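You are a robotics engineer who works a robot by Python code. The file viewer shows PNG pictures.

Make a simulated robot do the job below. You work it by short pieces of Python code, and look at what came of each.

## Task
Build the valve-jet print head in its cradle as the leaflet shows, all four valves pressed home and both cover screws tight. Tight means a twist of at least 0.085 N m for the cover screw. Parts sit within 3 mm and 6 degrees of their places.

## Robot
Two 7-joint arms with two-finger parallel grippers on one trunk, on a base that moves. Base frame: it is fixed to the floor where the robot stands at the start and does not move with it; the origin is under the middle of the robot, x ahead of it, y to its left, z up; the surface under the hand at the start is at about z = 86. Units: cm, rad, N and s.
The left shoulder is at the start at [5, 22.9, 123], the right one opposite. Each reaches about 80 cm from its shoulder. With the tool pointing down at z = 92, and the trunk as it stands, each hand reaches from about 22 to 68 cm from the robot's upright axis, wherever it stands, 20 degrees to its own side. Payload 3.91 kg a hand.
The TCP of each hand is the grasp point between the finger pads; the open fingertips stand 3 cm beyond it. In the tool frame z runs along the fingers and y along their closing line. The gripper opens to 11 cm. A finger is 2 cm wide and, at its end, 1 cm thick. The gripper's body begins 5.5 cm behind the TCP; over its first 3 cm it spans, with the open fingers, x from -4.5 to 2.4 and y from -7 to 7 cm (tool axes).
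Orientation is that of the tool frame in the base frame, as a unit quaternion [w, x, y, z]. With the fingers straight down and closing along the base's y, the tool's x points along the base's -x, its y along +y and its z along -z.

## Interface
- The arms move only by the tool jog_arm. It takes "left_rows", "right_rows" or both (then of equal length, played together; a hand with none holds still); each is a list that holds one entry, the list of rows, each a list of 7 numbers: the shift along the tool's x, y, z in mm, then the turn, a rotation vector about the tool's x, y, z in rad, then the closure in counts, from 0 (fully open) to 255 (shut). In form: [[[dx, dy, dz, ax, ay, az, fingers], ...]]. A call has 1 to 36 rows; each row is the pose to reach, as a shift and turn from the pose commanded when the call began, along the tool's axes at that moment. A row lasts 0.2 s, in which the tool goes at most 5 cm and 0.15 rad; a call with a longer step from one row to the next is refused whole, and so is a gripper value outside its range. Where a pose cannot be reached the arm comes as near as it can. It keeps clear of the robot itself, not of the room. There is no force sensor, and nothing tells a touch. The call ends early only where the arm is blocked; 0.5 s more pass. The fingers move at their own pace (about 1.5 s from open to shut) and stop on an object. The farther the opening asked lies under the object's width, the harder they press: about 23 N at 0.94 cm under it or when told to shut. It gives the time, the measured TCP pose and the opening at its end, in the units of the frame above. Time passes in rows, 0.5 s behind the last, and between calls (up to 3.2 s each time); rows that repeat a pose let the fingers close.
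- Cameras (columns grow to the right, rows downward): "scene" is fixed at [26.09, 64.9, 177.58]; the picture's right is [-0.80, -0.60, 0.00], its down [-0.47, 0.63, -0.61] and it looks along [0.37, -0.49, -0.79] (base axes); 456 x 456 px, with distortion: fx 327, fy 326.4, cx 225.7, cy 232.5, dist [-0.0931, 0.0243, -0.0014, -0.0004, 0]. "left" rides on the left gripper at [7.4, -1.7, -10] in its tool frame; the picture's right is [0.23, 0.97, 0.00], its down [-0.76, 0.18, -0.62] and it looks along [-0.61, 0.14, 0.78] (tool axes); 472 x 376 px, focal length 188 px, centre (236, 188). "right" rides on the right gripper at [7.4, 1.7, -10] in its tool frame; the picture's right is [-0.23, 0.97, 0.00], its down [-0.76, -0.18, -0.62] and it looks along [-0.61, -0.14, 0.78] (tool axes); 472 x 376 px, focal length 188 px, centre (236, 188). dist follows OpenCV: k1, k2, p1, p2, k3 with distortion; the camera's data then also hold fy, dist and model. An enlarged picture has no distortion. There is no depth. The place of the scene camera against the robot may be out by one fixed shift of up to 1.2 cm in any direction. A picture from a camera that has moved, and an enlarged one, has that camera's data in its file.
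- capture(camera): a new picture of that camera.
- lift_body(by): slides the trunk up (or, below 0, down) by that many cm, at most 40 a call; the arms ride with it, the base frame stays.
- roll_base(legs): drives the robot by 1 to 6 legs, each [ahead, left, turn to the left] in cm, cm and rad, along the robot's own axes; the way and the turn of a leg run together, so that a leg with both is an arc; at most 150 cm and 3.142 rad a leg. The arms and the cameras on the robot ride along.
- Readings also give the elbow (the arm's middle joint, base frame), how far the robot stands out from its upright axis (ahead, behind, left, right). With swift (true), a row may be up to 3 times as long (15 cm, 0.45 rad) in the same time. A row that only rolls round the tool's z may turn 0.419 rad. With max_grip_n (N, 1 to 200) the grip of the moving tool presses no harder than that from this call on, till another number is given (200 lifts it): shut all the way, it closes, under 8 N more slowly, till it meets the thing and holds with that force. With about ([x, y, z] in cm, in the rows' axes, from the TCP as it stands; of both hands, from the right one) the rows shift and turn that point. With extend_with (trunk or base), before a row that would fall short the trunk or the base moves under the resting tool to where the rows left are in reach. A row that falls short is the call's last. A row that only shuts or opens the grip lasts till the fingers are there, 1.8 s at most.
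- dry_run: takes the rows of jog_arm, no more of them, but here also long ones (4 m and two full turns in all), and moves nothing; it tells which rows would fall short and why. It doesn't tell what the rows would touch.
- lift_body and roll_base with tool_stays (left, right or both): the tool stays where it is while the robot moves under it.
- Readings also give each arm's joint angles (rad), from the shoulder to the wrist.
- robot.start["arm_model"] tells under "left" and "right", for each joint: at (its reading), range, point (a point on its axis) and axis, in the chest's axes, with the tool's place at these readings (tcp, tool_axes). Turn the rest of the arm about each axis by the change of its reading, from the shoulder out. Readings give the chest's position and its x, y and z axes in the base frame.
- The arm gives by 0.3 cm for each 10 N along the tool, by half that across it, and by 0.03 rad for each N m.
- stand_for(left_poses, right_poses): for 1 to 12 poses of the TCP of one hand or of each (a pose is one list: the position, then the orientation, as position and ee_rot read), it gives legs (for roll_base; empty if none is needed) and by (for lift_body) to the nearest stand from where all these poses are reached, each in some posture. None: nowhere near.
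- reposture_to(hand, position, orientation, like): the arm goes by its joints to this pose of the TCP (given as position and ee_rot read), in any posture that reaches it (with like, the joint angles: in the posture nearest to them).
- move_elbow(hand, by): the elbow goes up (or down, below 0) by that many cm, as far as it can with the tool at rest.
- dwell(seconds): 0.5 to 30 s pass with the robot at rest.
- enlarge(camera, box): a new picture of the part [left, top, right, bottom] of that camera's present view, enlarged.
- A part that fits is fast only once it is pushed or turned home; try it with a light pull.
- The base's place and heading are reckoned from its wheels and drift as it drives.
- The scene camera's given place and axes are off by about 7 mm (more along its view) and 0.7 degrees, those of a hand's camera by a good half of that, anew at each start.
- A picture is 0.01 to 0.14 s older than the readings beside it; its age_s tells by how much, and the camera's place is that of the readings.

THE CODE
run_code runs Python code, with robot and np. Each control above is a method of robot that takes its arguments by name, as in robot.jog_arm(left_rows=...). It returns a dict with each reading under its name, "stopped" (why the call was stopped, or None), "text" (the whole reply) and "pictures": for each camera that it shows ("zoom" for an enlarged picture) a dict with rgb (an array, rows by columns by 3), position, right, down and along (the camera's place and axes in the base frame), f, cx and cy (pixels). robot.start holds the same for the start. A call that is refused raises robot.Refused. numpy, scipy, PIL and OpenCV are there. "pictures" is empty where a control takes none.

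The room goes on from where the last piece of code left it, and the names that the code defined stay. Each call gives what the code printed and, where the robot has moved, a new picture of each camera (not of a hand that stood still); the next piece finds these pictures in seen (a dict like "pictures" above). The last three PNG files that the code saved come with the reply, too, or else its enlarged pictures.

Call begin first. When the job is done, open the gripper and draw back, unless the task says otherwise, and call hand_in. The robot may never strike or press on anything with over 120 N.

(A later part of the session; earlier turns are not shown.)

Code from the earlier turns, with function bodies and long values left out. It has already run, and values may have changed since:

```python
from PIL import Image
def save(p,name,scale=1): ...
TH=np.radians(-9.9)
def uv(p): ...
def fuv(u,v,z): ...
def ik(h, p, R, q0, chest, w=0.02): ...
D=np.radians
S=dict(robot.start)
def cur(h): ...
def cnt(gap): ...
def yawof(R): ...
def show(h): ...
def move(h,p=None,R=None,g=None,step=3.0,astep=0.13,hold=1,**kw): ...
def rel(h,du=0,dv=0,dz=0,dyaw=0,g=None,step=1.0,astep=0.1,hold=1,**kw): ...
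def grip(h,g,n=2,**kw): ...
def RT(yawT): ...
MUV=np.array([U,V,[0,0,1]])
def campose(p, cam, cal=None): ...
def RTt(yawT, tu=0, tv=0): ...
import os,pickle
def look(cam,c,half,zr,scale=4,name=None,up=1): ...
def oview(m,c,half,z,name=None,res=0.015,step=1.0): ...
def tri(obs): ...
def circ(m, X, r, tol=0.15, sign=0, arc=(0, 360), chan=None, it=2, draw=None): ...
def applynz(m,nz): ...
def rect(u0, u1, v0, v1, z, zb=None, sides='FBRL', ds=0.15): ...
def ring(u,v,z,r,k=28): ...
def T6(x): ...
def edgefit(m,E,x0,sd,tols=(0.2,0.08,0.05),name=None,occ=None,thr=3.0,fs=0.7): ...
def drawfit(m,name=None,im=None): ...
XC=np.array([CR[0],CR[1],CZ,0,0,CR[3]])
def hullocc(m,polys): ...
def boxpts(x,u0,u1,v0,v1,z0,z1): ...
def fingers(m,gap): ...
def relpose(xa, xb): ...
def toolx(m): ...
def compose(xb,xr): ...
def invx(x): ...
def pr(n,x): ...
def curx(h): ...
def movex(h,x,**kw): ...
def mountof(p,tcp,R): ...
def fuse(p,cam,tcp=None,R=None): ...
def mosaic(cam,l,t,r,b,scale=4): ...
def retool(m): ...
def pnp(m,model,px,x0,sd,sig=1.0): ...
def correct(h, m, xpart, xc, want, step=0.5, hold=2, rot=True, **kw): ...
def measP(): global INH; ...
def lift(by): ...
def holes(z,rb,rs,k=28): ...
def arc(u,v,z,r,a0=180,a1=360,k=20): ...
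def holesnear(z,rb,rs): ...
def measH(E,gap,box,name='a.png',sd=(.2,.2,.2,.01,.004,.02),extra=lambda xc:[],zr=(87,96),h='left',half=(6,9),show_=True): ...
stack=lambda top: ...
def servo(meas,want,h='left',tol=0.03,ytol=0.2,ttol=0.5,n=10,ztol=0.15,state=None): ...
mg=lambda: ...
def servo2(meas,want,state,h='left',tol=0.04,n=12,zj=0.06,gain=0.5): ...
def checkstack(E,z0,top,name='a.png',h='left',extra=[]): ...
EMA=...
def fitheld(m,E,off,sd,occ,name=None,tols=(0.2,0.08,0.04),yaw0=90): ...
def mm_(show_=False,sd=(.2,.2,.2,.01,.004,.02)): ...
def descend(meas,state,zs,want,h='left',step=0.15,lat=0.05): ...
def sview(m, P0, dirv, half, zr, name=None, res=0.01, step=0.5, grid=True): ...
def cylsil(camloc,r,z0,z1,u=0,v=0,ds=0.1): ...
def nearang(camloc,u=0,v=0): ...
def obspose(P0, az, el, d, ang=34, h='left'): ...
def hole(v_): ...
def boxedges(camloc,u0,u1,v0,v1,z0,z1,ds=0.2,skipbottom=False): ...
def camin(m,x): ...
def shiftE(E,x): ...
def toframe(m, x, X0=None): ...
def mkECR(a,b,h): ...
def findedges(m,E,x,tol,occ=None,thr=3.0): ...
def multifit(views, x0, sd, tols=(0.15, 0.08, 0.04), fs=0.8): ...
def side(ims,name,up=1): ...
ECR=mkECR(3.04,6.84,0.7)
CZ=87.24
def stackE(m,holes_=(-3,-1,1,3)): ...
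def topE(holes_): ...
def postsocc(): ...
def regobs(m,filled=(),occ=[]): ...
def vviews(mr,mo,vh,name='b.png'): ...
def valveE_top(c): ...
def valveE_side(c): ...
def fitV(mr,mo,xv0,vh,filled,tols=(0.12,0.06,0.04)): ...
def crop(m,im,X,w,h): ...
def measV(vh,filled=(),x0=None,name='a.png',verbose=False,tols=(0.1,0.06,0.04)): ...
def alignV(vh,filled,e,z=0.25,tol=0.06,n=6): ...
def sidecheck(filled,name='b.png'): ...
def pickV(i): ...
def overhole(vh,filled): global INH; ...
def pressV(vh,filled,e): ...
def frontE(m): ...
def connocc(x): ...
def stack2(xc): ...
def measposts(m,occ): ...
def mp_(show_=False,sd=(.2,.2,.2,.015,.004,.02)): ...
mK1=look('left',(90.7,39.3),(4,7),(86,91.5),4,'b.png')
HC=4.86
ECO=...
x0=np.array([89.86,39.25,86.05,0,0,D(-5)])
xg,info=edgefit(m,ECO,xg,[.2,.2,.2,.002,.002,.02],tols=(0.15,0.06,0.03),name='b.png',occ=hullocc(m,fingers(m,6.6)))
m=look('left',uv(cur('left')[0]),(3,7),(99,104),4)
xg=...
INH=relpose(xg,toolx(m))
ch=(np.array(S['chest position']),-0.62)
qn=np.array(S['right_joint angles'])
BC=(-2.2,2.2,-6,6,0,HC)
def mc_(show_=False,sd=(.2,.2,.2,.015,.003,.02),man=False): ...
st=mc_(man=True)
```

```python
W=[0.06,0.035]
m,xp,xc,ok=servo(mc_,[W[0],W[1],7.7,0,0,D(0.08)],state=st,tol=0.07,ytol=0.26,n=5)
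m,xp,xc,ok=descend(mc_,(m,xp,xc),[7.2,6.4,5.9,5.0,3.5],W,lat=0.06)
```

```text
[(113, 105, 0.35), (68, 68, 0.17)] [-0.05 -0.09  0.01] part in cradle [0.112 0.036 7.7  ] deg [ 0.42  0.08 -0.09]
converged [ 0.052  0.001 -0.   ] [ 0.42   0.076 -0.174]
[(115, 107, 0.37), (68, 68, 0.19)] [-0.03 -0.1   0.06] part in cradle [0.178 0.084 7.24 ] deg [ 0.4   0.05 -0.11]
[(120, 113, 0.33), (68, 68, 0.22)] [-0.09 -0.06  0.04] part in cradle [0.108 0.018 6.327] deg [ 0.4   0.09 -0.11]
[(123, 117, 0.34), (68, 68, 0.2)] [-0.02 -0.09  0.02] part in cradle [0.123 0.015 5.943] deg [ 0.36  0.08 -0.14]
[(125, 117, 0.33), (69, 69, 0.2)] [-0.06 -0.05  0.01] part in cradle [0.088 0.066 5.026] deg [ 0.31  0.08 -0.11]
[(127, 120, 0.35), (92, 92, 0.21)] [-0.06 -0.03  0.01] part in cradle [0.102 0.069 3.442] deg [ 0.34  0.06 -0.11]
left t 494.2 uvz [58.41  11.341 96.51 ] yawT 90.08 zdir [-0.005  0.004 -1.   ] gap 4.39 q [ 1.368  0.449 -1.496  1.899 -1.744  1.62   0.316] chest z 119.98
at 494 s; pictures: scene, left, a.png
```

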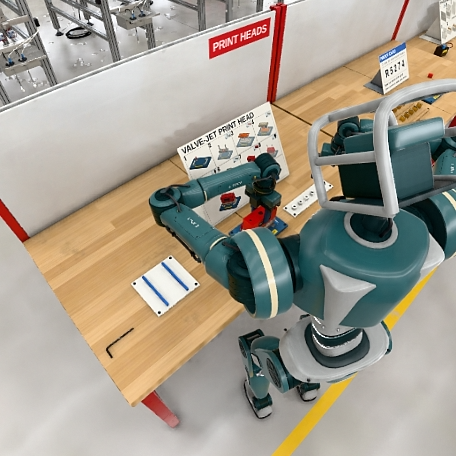

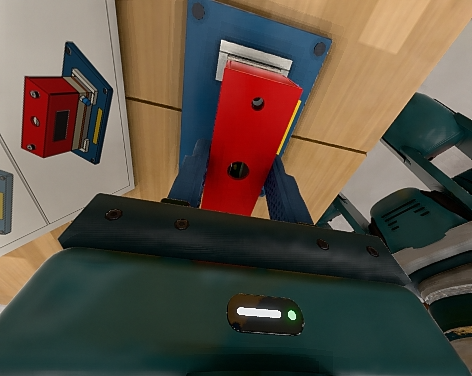

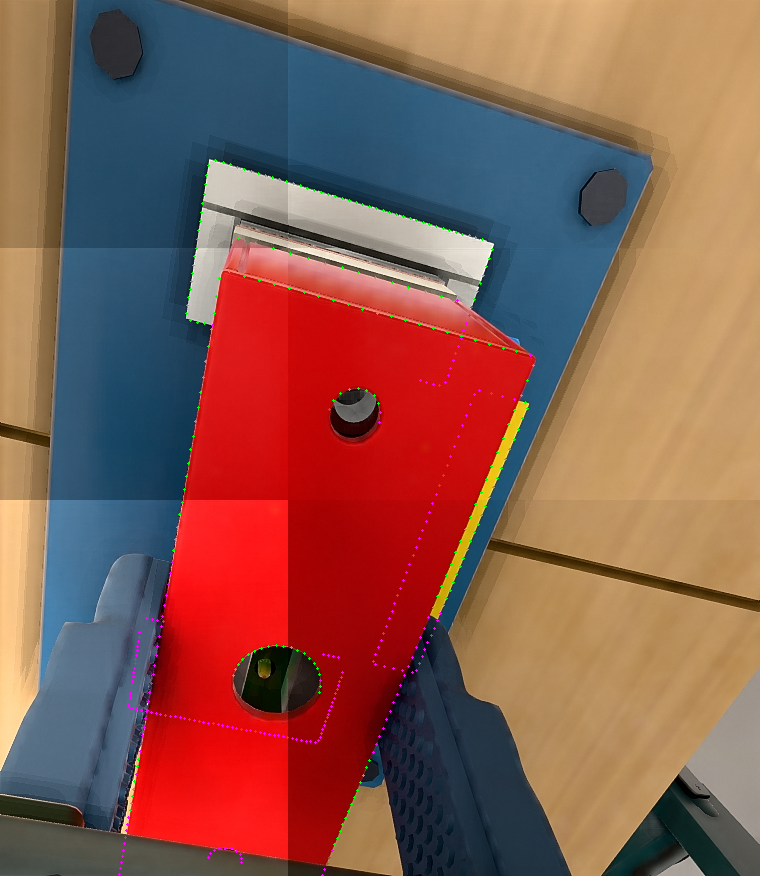

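```python
m,xp,xc,ok=descend(mc_,(m,xp,xc),[3.1,2.8],[0.07,0.035],lat=0.07)
print(relpose(xp,compose(toolx(m),INH)))
```

```text
[(127, 119, 0.34), (92, 92, 0.21)] [-0.   -0.07  0.05] part in cradle [0.123 0.069 3.196] deg [ 0.33  0.1  -0.14]
[(127, 122, 0.4), (91, 91, 0.19)] [ 0.01 -0.02  0.01] part in cradle [0.096 0.034 2.862] deg [-0.21 -0.08 -0.01]
left t 496.6 uvz [58.377 11.356 95.87 ] yawT 89.92 zdir [-0.002  0.001 -1.   ] gap 4.39 q [ 1.358  0.45  -1.504  1.897 -1.759  1.607  0.316] chest z 119.98
[ 0.004 -0.04   0.007 -0.008 -0.001  0.003]
at 497 s; pictures: scene, left, a.png
```

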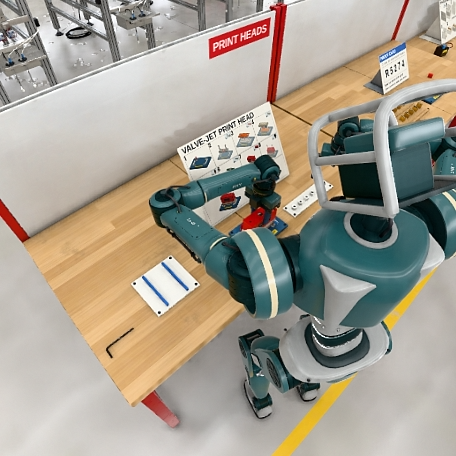

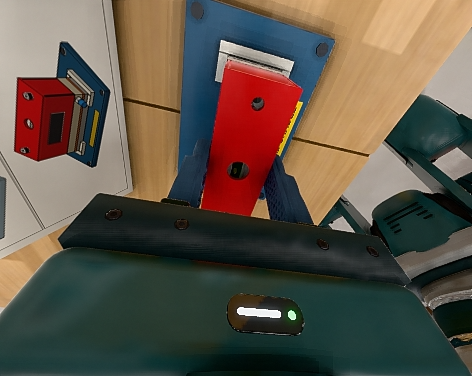

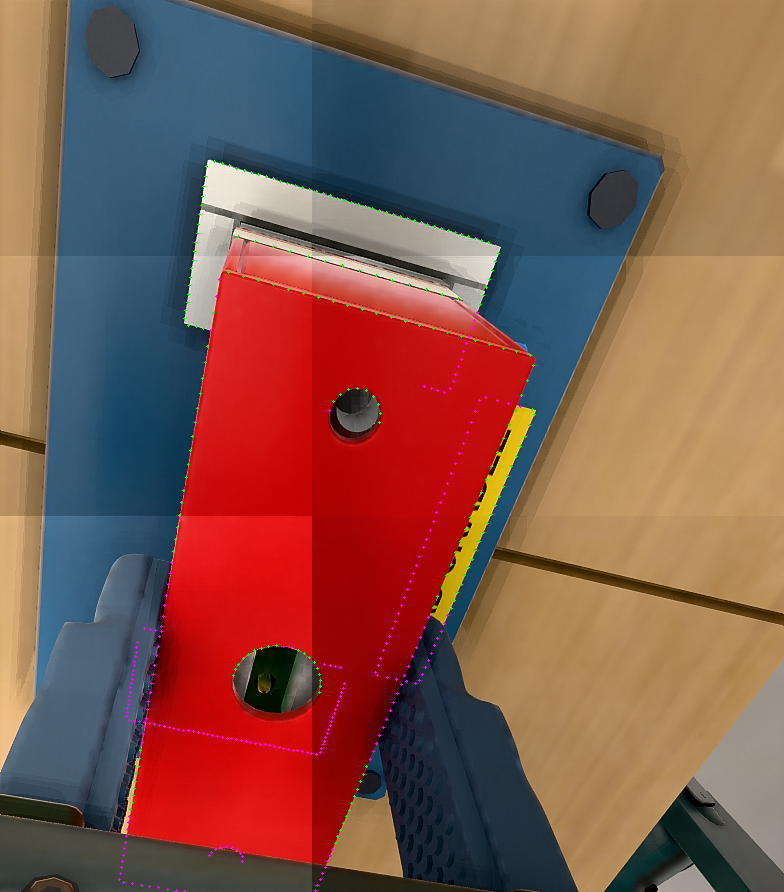

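```python
rel('left',0,0,0.05)
grip('left',cnt(6.6),n=3)
rel('left',0,0,4,step=1.5)
ZT=CZ+2.9+HC; print(ZT)
def regcover(m,extra=[]):
    gap=S[m['cam']+'_finger_gap']
    xc,i2=edgefit(m,ECR,XC,[.1,.1,.1,.0015,.0015,.005],occ=hullocc(m,fingers(m,gap)+[boxpts(XC,-2.25,2.35,-6.05,6.1,0,7.8),boxpts(XC,-4.0,-2.2,-5.6,-4.3,1.7,2.9)]+extra))
    xp,i1=edgefit(m,rect(-2.2,2.2,-6,6,HC,None,ds=0.2)+ring(0,0,HC,0.8),compose(xc,[0.09,0.03,2.9,0,0,0]),[.1,.1,.05,.002,.002,.01],tols=(0.12,0.05,0.03),occ=hullocc(m,fingers(m,gap)+extra))
    print([(i['ok'],i['inl'],i['rms']) for i in(i1,i2)]); pr('cover',relpose(xp,xc)); return xp,xc
ims=[]
for sv in(-1,1):
    move('left',fuv(58.35-1.9,11.33+4.7*sv+7.3,100),RT(90),hold=2)
    m=look('left',(58.35,11.33+4.7*sv),0.9,(94,95.2),6); print(campose(m,'left')[0])
    X=np.array([58.4,11.34+4.7*sv,ZT]); f=circ(m,X,0.37,0.2); print(f)
    ims.append(oview(m,f[0],0.7,ZT,res=0.003,step=0.2))
side(ims,'a.png')
```

```text
95.0
[ 58.382   6.685 110.55 ]
(array([58.305,  6.59 , 95.   ]), np.float64(0.2994582132199993), np.float64(0.7222222222222222))
[ 58.37   16.113 110.47 ]
(array([58.426, 16.016, 95.   ]), np.float64(0.3570912882415671), np.float64(1.0))
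at 502 s; pictures: scene, left, a.png
```

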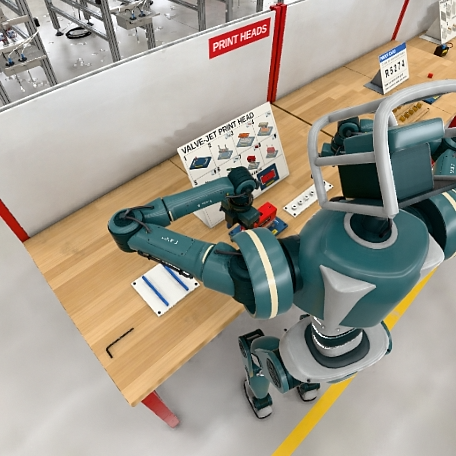

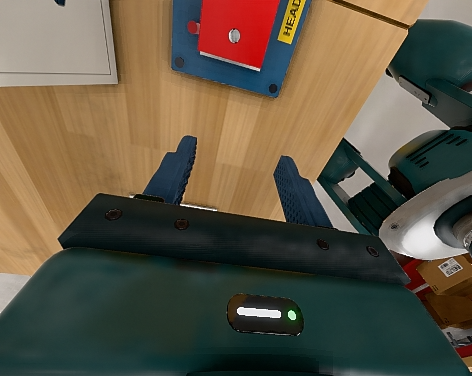

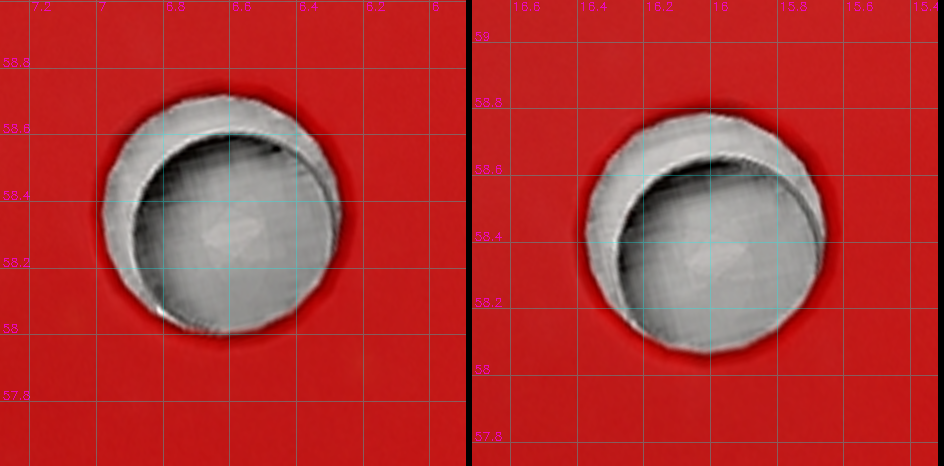

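```python
move('left',fuv(58.44,11.36,99.5),RT(90)); move('left',fuv(58.44,11.36,96.0),RT(90),step=1.2,hold=2)
m=look('left',(58.3,11.3),(6,9),(87,91),4); xp,xc=regcover(m); d=xp[:3]-m['tcp']; print(d)
if abs(d[0]+0.04)>0.08: rel('left',d[0]+0.04,0,0)
grip('left',255,n=6,max_grip_n=10); print(S['left_finger_gap'])
m=look('left',(58.3,11.3),(6,9),(87,91),4); xp,xc=regcover(m); INH=relpose(xp,toolx(m))
rel('left',0,0,0.12,hold=2); st=mc_()
```

```text
[(150, 132, 0.4), (113, 113, 0.14)]
cover [0.083 0.051 2.882] deg [ 0.03 -0.04 -0.  ]
[-0.138 -0.136 -5.865]
4.37
[(114, 105, 0.42), (89, 89, 0.14)]
cover [0.039 0.057 2.879] deg [ 0.02 -0.04 -0.01]
[(132, 116, 0.29), (92, 92, 0.16)] [-0.05 -0.04  0.03] part in cradle [0.04  0.032 2.855] deg [-0.26 -0.08  0.02]
at 509 s; pictures: scene, left, a.png
```

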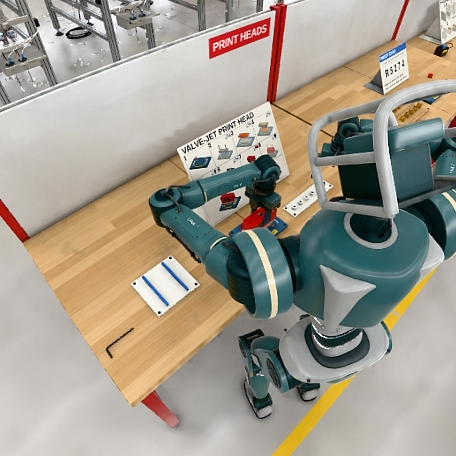

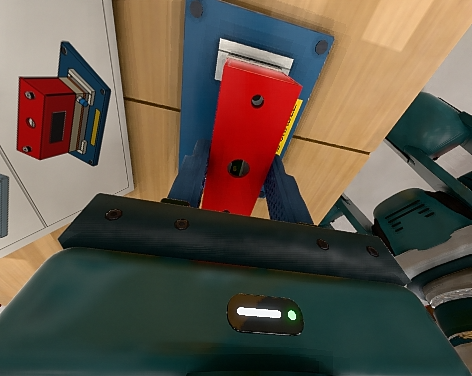

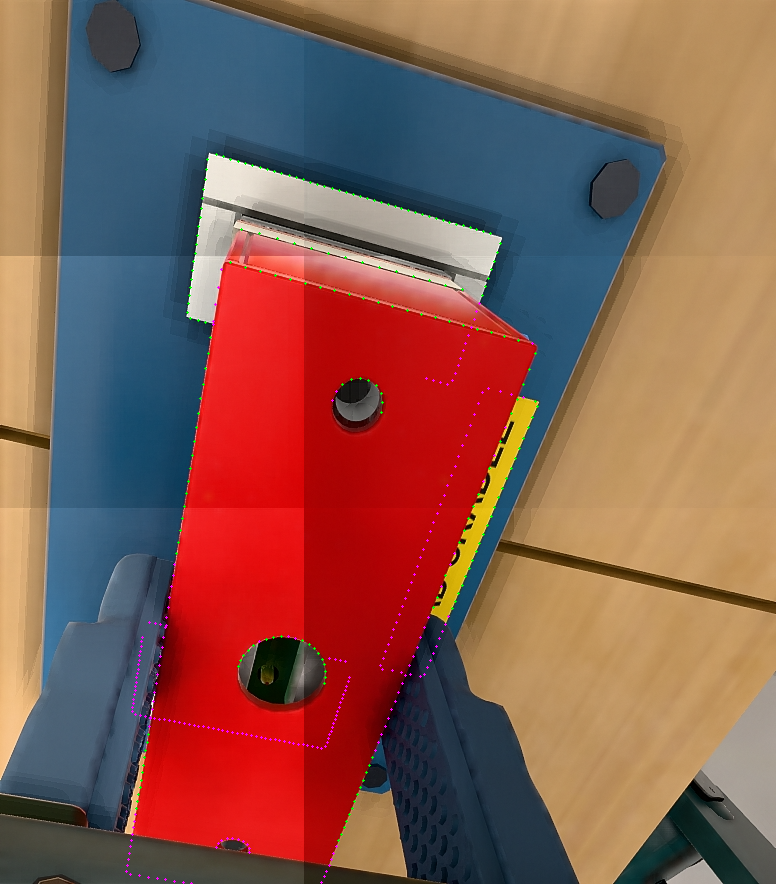

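```python
rel('left',0,0,-0.1)
grip('left',cnt(6.6),n=3,max_grip_n=200)
rel('left',0,0,4,step=1.5)
def lookholes(name='a.png',z=None):
    ims=[]
    for sv in(-1,1):
        move('left',fuv(58.35-1.9,11.33+4.7*sv+7.3,100),RT(90),hold=2)
        m=look('left',(58.35,11.33+4.7*sv),0.9,(94,95.8),6); print(campose(m,'left')[0])
        ims.append(oview(m,(58.35,11.33+4.7*sv),0.75,ZT if z is None else z,res=0.003,step=0.2))
    side(ims,name)
lookholes()
move('left',fuv(58.4,13,102),RT(90),hold=2)
m=look('left',(58.3,11.3),(6,9),(87,95),4,'b.png'); xp,xc=regcover(m); XCOV=relpose(xp,xc)
```

```text
[ 58.538   6.72  110.393]
[ 58.216  15.747 110.52 ]
[(192, 169, 0.46), (126, 126, 0.08)]
cover [0.018 0.015 2.915] deg [-0.09 -0.01 -0.1 ]
at 516 s; pictures: scene, left, a.png, b.png
```

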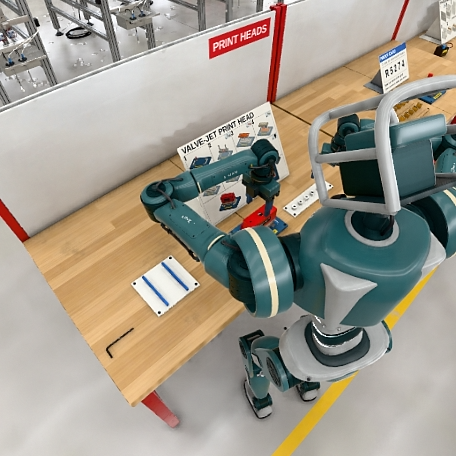

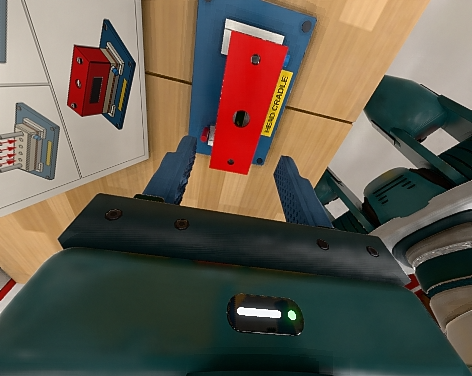

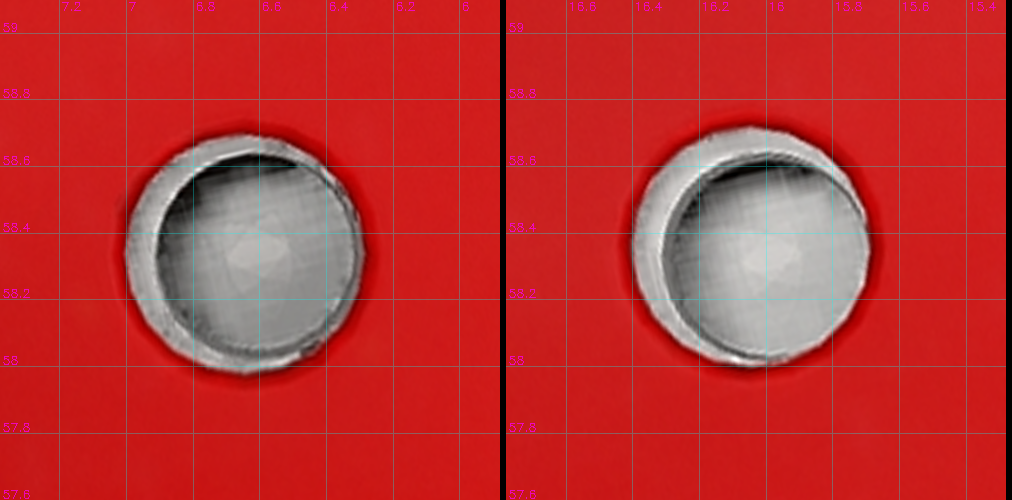

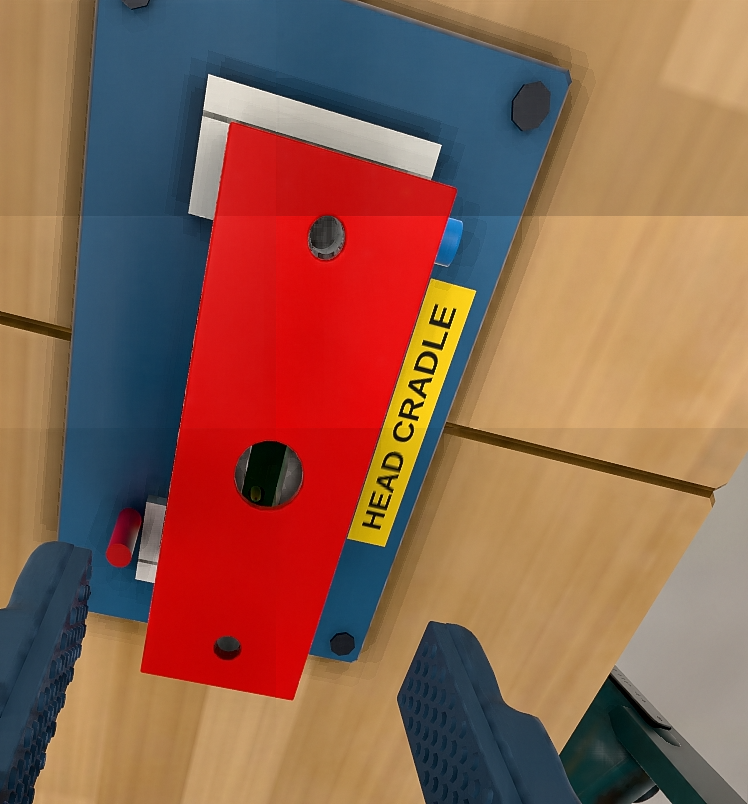

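```python
move('left',fuv(58.4,16,105),RT(90),g=0); move('left',fuv(62,40,106),RT(170)); move('left',fuv(65,38,106),RT(250))
OT,OR=obspose([58.3,11.3,95],22,14,31); print(OT)
move('left',MUV.T@(OT+[1.0,3,1.5]),OR); move('left',MUV.T@OT,OR,step=1.5,hold=2); show('left')
move('right',fuv(54.3,-27.5,93),RT(-90),g=cnt(6),hold=2); show('right')
mS1=look('right',(56.2,-22.1),(1.5,3.2),(86.5,89),6,'a.png',2)
move('right',fuv(51,-22,95),RT(-40)); move('right',fuv(52,-22,91.5),RTt(0,25,0),g=0,hold=2); show('right')
mS2=look('right',(56.2,-22.1),(1.5,3.2),(86.5,89),6,'b.png',2)
```

```text
[ 65.01   27.907 100.   ]
left t 526.2 uvz [65.212 27.796 99.93 ] yawT -111.94 zdir [-0.249 -0.619 -0.745] gap 11.01 q [ 1.084  1.358 -1.25   2.044 -1.117  1.025  2.11 ] chest z 120.63
right t 528.4 uvz [ 54.169 -27.293  93.11 ] yawT -89.92 zdir [-0.001 -0.002 -1.   ] gap 5.98 q [ 1.403  0.883 -1.59   1.438 -1.658  1.41  -1.457] chest z 120.63
right t 532.8 uvz [ 52.003 -21.743  91.54 ] yawT -0.21 zdir [ 0.42  -0.01  -0.907] gap 10.94 q [ 1.325  1.154 -1.665  1.929 -1.981  0.913 -2.686] chest z 120.62
at 533 s; pictures: scene, right, left, a.png, b.png
```

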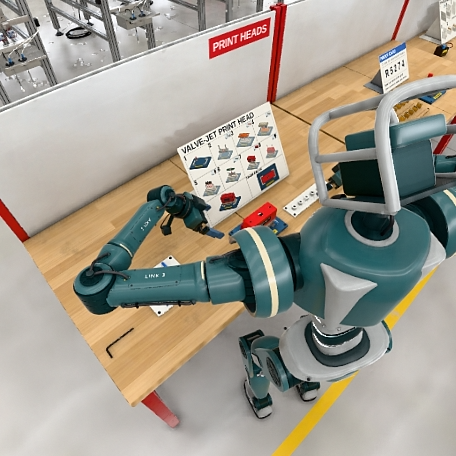

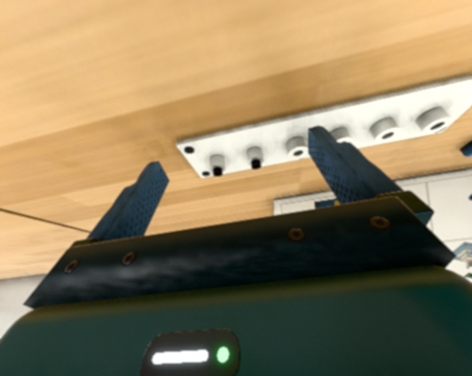

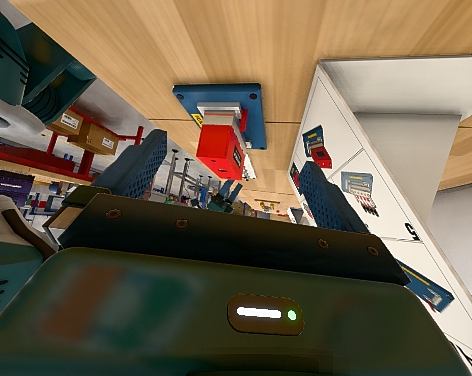

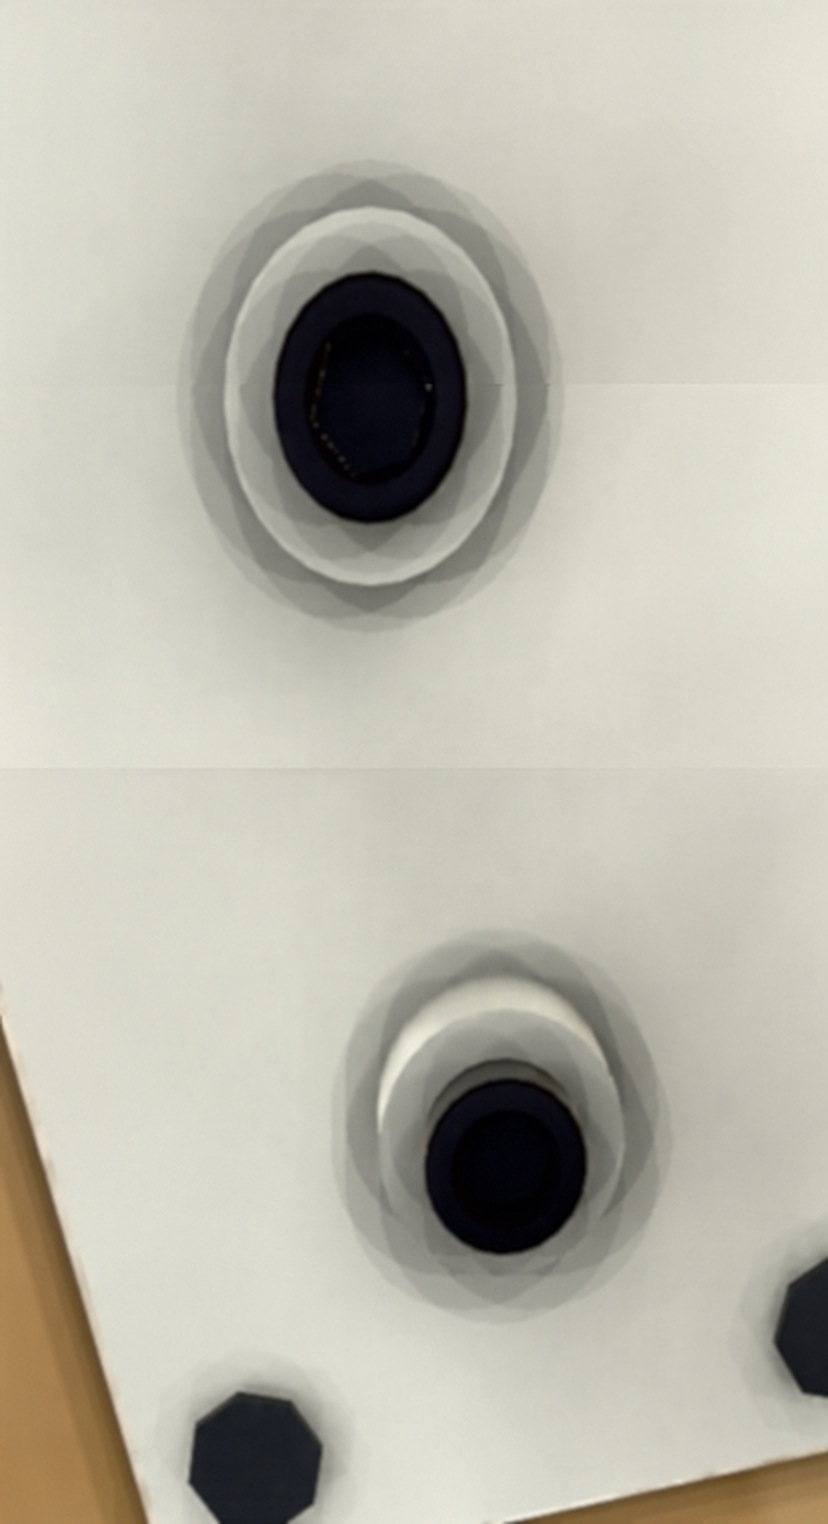

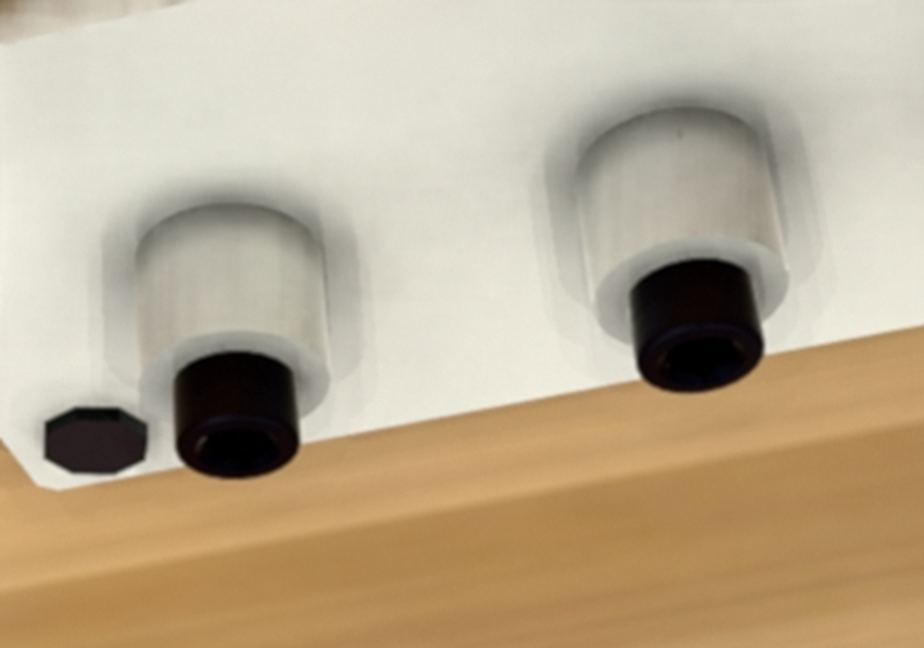

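```python
s1=tri([(mS1,371/2,397/2),(mS2,700/2,353/2)]); s2=tri([(mS1,506/2,1166/2),(mS2,238/2,441/2)]); print(s1,s2)
def bright(im,g=0.45): return (255*(im/255.)**g).astype(np.uint8)
a=sview(mS2,s1[0],(0,-1),1.3,(86,89),res=0.004,step=0.2)
mb=dict(mS1); mb['rgb']=np.clip(mS1['rgb'].astype(float)*4,0,255).astype(np.uint8)
b=oview(mb,s1[0],0.7,s1[0][2],res=0.003,step=0.5); c=oview(mb,s2[0],0.7,s2[0][2],res=0.003,step=0.5)
side([a,b,c],'a.png')
print(circ(mS1,s1[0],0.5,0.1),circ(mS1,s2[0],0.5,0.1))
```

```text
(array([ 56.082, -20.218,  88.277]), np.float64(0.038)) (array([ 56.075, -23.824,  88.27 ]), np.float64(0.031))
(array([ 56.077, -20.195,  88.277]), np.float64(0.4824309156046606), np.float64(1.0)) (array([ 56.075, -23.806,  88.27 ]), np.float64(0.4820584846203417), np.float64(1.0))
at 533 s; pictures: a.png
```

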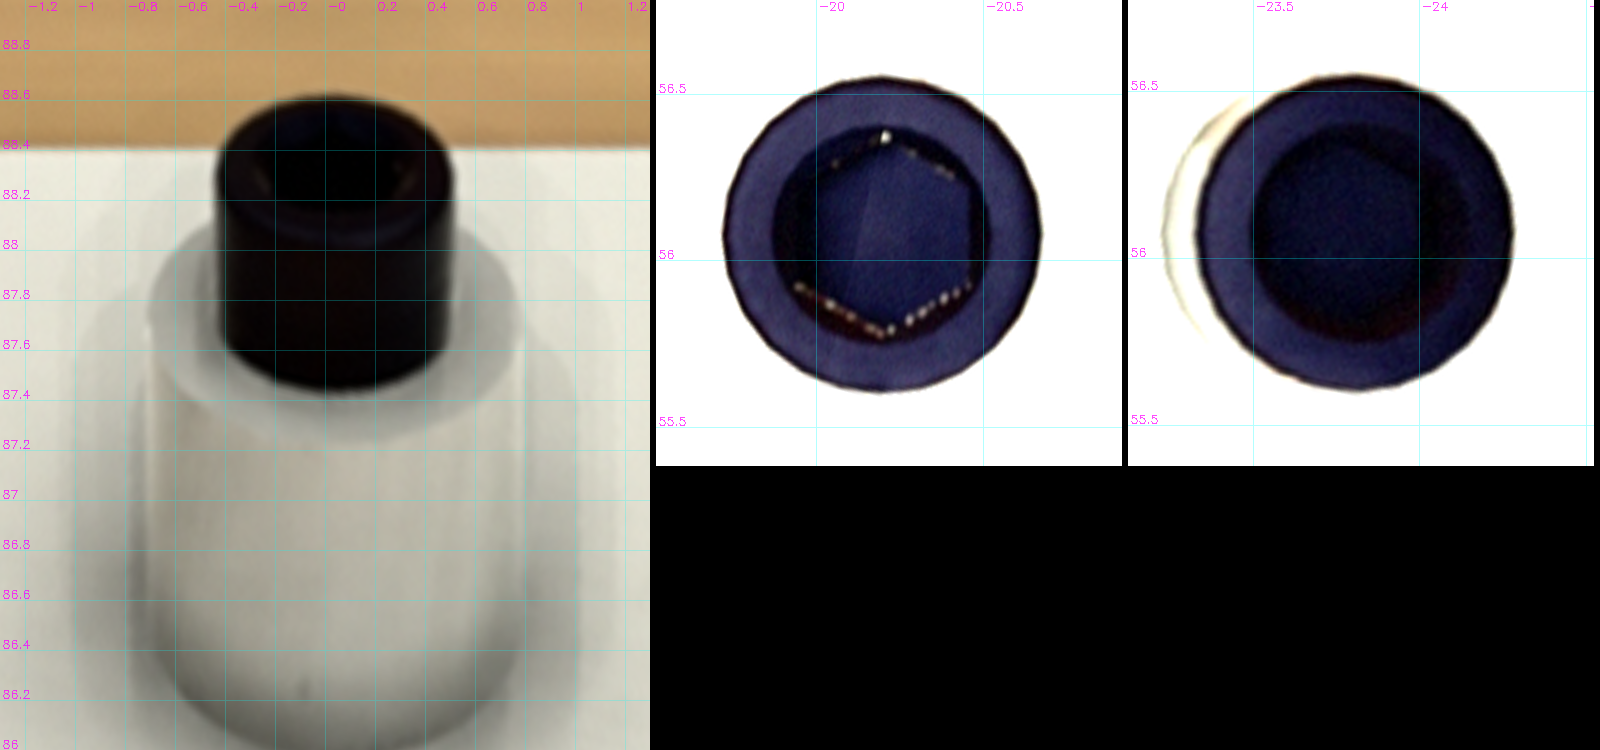

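```python
SCR=[np.array([56.12,-20.22,88.27]),np.array([56.12,-23.83,88.27])]
def seehead(X,name=None):
    m=look('right',X,1.3,(87,89),6); c=campose(m,'right')[0]; a=np.degrees(np.arctan2(c[1]-X[1],c[0]-X[0]))
    f=circ(m,np.r_[X[:2],X[2]-0.03],0.48,0.22,sign=1,arc=(a+85,a+275)); 
    if name: save(m,name,2)
    d=f[0]+[0,0,0.03]-m['tcp']; print('head',f,'d',d); return m,f,d
def overscrew(i):
    X=SCR[i]
    move('right',fuv(54,X[1],97),RT(-60),g=cnt(2.6)); move('right',fuv(X[0],X[1],95),RT(-90)); move('right',fuv(X[0],X[1],92.2),RT(-90),step=1.2,hold=2); show('right')
    return seehead(X,'a.png')
m,f,d=overscrew(0)
```

```text
right t 538.5 uvz [ 56.391 -20.134  92.15 ] yawT -89.76 zdir [ 0.001  0.002 -1.   ] gap 2.55 q [ 1.388  0.777 -1.597  1.529 -1.695  1.408 -1.258] chest z 120.48
head (array([ 56.166, -20.34 ,  88.24 ]), np.float64(0.47906385133730356), np.float64(1.0)) d [-0.258 -0.218 -3.888]
at 539 s; pictures: scene, right, a.png
```

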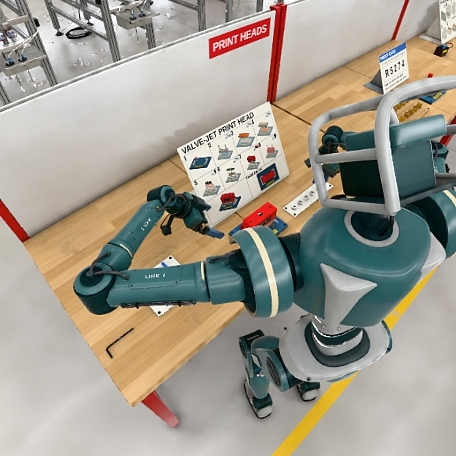

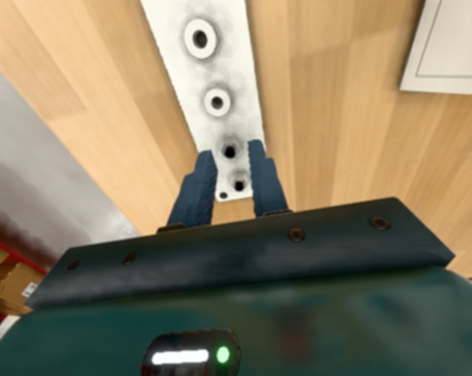

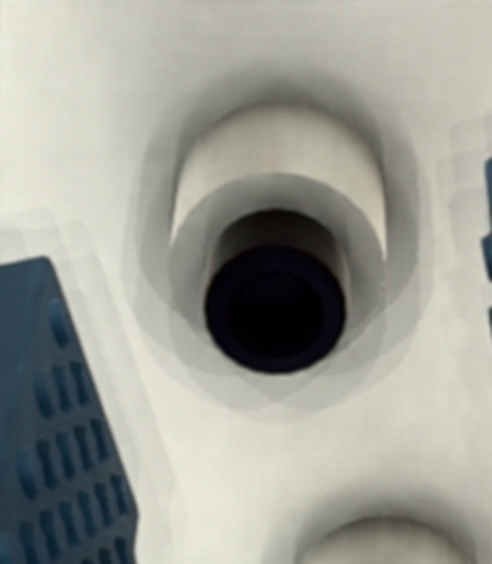

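```python
def pickS(i,d):
    X=SCR[i]
    rel('right',d[0],d[1],d[2]+2.42,step=0.6,hold=2); m,f,d=seehead(X)
    if abs(d[0])>0.07 or abs(d[1])>0.1 or abs(d[2]+2.42)>0.1:
        rel('right',d[0]*0.8,d[1]*0.8,(d[2]+2.42)*0.7,hold=2); m,f,d=seehead(X)
    grip('right',255,n=6,max_grip_n=8); print('gap',S['right_finger_gap'])
    if not 0.8<S['right_finger_gap']<1.05: return False
    grip('right',255,n=3,max_grip_n=200); print('gap',S['right_finger_gap'])
    rel('right',0,0,2,step=0.4); rel('right',0,0,11,step=2,hold=2); show('right'); return True
ok=pickS(0,d)
tp=uv(cur('right')[0]); mh=look('right',tp,1.3,(tp[2]-4.5,tp[2]-2),6,'a.png',2)
```

```text
head (array([ 56.119, -20.283,  88.24 ]), np.float64(0.4780510961824182), np.float64(1.0)) d [ 0.154  0.12  -2.487]
head (array([ 56.124, -20.236,  88.24 ]), np.float64(0.47967205520540285), np.float64(1.0)) d [ 0.011 -0.036 -2.398]
gap 1.51
at 543 s; pictures: scene, right, a.png
```

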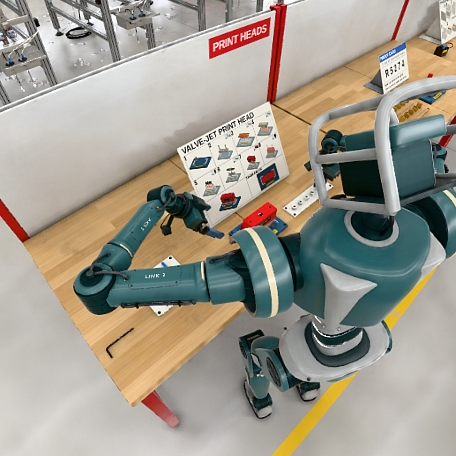

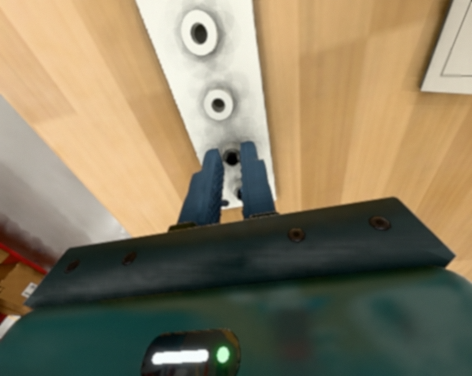

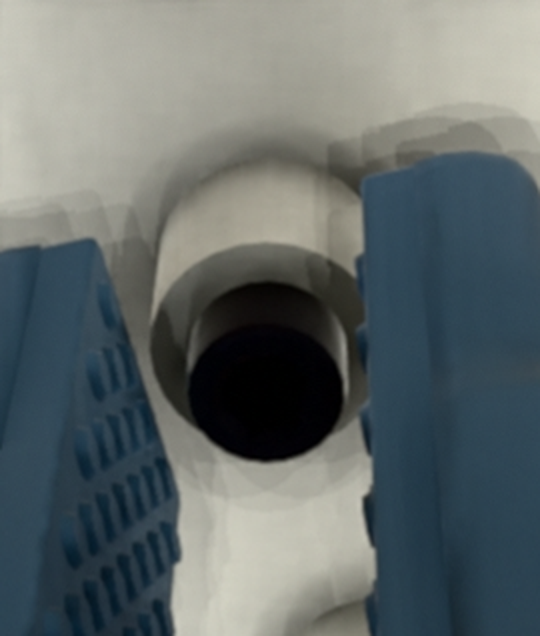

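```python
def closeS(i,n=3):
    for k in range(n):
        grip('right',255,n=6,max_grip_n=8); print('gap',S['right_finger_gap'])
        if S['right_finger_gap']<1.05: break
        grip('right',cnt(2.4),n=3); rel('right',0,0,0.11,hold=2); m,f,d=seehead(SCR[i])
    if not 0.8<S['right_finger_gap']<1.05: return False
    grip('right',255,n=3,max_grip_n=200); print('gap',S['right_finger_gap'])
    rel('right',0,0,2,step=0.4); rel('right',0,0,11,step=2,hold=2); show('right'); return True
grip('right',cnt(2.4),n=3); rel('right',0,0,0.12,hold=2); m,f,d=seehead(SCR[0])
ok=closeS(0)
tp=uv(cur('right')[0]); mh=look('right',tp,1.3,(tp[2]-4.5,tp[2]-2),6,'a.png',2)
```

```text
head (array([ 56.15 , -20.257,  88.24 ]), np.float64(0.4759708917029187), np.float64(1.0)) d [ 0.002 -0.026 -2.464]
gap 0.92
gap 0.88
right t 551.7 uvz [ 56.133 -20.281 103.8  ] yawT -89.76 zdir [-0.003 -0.    -1.   ] gap 0.88 q [ 1.569  0.803 -1.496  1.578 -1.573  1.648 -1.246] chest z 120.47
at 552 s; pictures: scene, right, a.png
```

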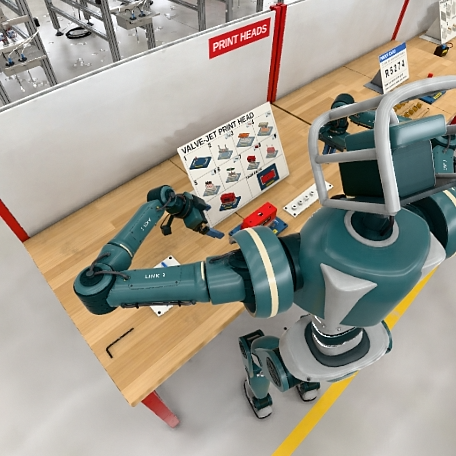

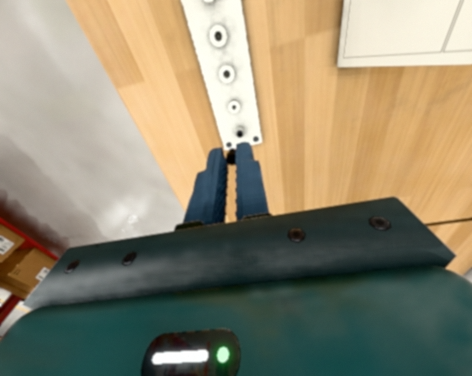

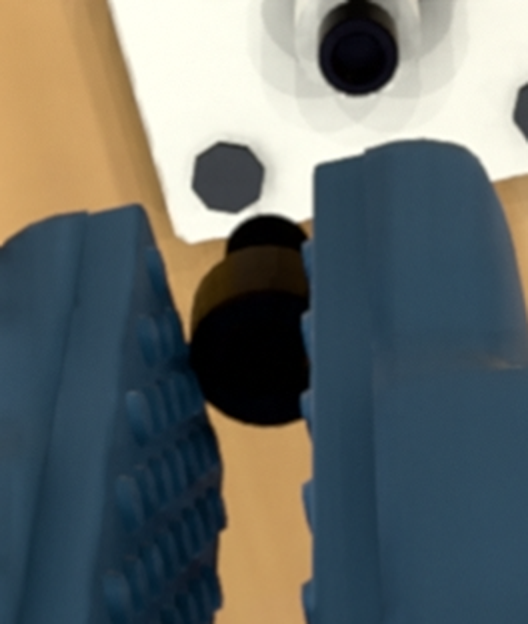

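```python
XCOV=np.array([0.018,0.015,2.9,0,0,D(-0.1)])
def shole(sv): 
    x=compose(XC,XCOV); return T6(x)[0]@np.array([0,4.7*sv,HC])+x[:3]
H=shole(-1); print(H)
move('right',fuv(H[0],H[1],103.5),RT(-90)); move('right',fuv(H[0],H[1],100.2),RT(-90),step=1,hold=2); show('right')
def sideE(m):
    c=camin(m,XC); E=[e for e in boxedges(c,-3.04,3.04,6.04,6.84,0,0.7) if e[1]>6.1]
    M=boxedges(c-XCOV[:3],-2.2,2.2,-6,6,0,HC,ds=0.15)+ring(0,0,HC,0.8,20)
    return E,shiftE(M,XCOV)
def regside(extra=[],cam='left',half=(3.4,7),zr=(87,98)):
    mo=look(cam,(58.3,11.3),half,zr,6); E,M=sideE(mo)
    xo,info=edgefit(mo,M,XC,[.1,.1,.1,.002,.002,.002],tols=(0.25,0.1,0.05),occ=hullocc(mo,extra) if extra else None)
    mo['_xo']=xo; mo['_info']=info; return toframe(mo,xo)
mo=regside(); print(mo['_info']); drawfit(mo,'a.png')
c=campose(mo,'left')[0]; dv_=c[:2]-H[:2]; dv_/=np.linalg.norm(dv_); print(c,dv_)
sview(mo,H,(-dv_[1],dv_[0]),1.6,(94.4,98.4),'b.png',res=0.005,step=0.2)
```

```text
[58.323  6.626 95.   ]
right t 556.0 uvz [ 58.446   6.891 100.24 ] yawT -89.75 zdir [-0.004 -0.005 -1.   ] gap 0.88 q [ 1.506  0.241 -1.538  1.691 -1.632  1.6   -0.572] chest z 120.48
{'n': 539, 'ok': 539, 'inl': 465, 'rms': 0.44, 'sd': array([0.009, 0.019, 0.006, 0.001, 0.001, 0.001])}
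[ 67.841  40.127 102.918] [0.273 0.962]
at 556 s; pictures: scene, right, a.png, b.png
```

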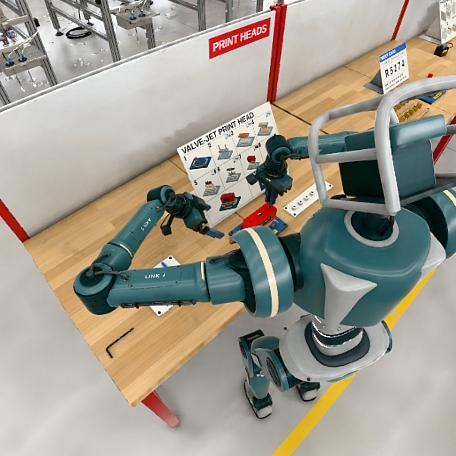

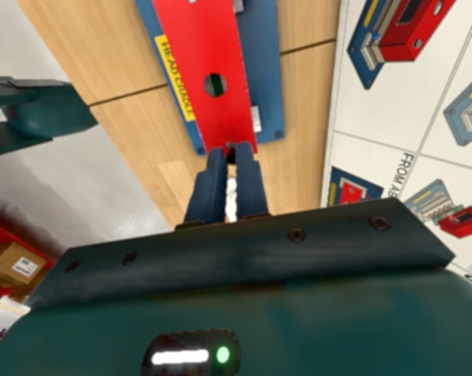

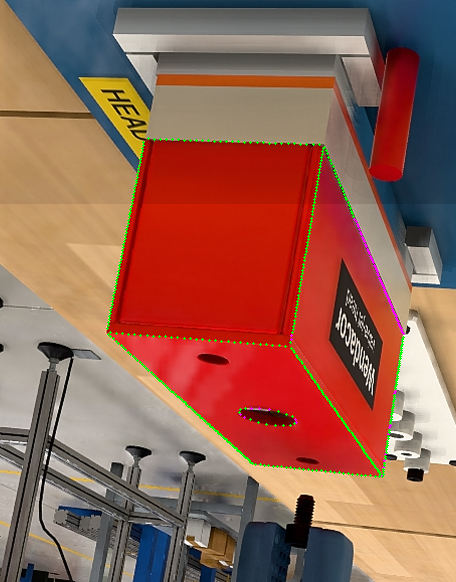

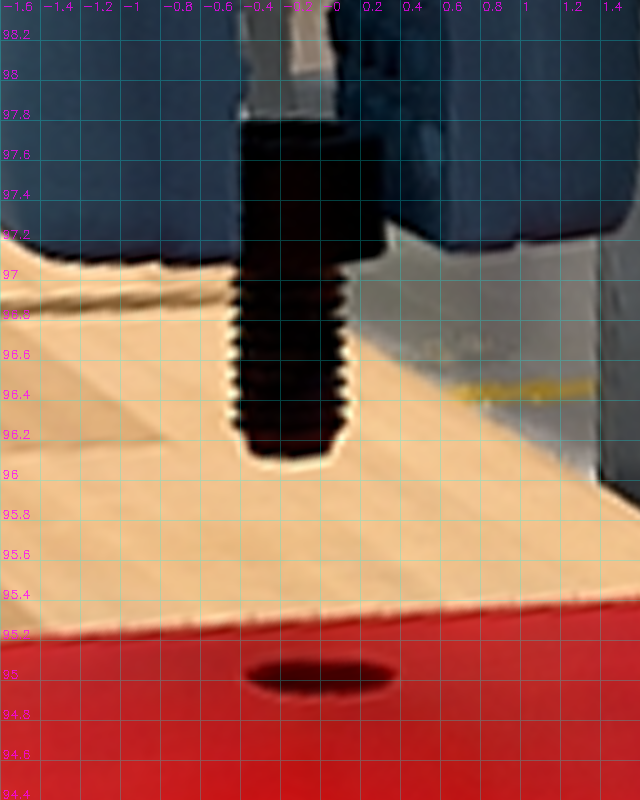

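```python
def screwE_top(c):
    a=nearang(c); return arc(0,0,0.56,0.48,a+125,a+235,16)+arc(0,0,0.02,0.48,a-75,a-45,5)+arc(0,0,0.02,0.48,a-35,a+35,8)+arc(0,0,-0.88,0.28,a-50,a+50,10)+arc(0,0,0.56,0.48,a-50,a+50,10)
def screwE_side(c):
    a=nearang(c); return cylsil(c,0.275,-0.92,-0.05,ds=0.03)+arc(0,0,-1.0,0.2,a-50,a+50,8)+arc(0,0,0.6,0.45,a+155,a+205,6)
def regtop(h='right',extra=[]):
    mr=look(h,(58.3,11.3),(3.2,6.5),(94,95.5),4); gap=S[h+'_finger_gap']
    M=shiftE(rect(-2.2,2.2,-6,6,HC,None,ds=0.15)+ring(0,0,HC,0.8,40),XCOV)
    xc,i1=edgefit(mr,M,XC,[.1,.1,.06,.0015,.0015,.003],tols=(0.25,0.08,0.04),occ=hullocc(mr,fingers(mr,gap)+extra)); mr['_info']=i1; mr['_xo']=xc
    return toframe(mr,xc)
def measS(sv,name='a.png',tols=(0.12,0.06,0.04),x0=None):
    H=shole(sv); gap=S['right_finger_gap']
    mr=regtop(); xv0=compose(toolx(mr),INH) if x0 is None else x0
    mo=regside(fingers(mr,gap)[:2])
    cov=boxpts(compose(XC,XCOV),-2.2,2.2,4.7*sv+0.3,6,0,HC-0.06)
    xv,i3=multifit([(mr,screwE_top,None),(mo,screwE_side,hullocc(mo,[cov]))],xv0,[.15,.15,.15,.008,.005,.001],tols=tols)
    side([crop(mr,bright(drawfit(mr),0.7),xv[:3],70,70),crop(mo,drawfit(mo),xv[:3]-[0,0,.4],70,70)],name,4)
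    R,t=T6(xv); tip=R@[0,0,-1.0]+t
    print(' tip-hole',tip-H,'tilt',np.degrees(xv[3:5]),'slip',relpose(xv,xv0)[:3],[(i['inl'],i['rms']) for i in(mr['_info'],mo['_info'])],i3,'tcp z %.2f'%mr['tcp'][2])
    return mr,mo,xv,tip-H
INH=relpose(np.r_[uv(cur('right')[0])+[0.0,-0.03,-3.07],0,0,0],curx('right'))
rel('right',-0.15,-0.2,-0.8,step=0.4,hold=2)
mr,mo,xv,e=measS(-1,tols=(0.15,0.08,0.04)); INH=relpose(xv,toolx(mr)); print(INH)
```

```text
tip-hole [ 0.065 -0.138  0.393] tilt [-0.226  0.005] slip [-0.014  0.009  0.012] [(134, 0.55), (464, 0.44)] [(38, 36, 0.55), (72, 72, 0.38)] tcp z 99.45
[-0.007 -0.003  3.058  2.216  2.226 -0.003]
at 557 s; pictures: scene, right, a.png
```

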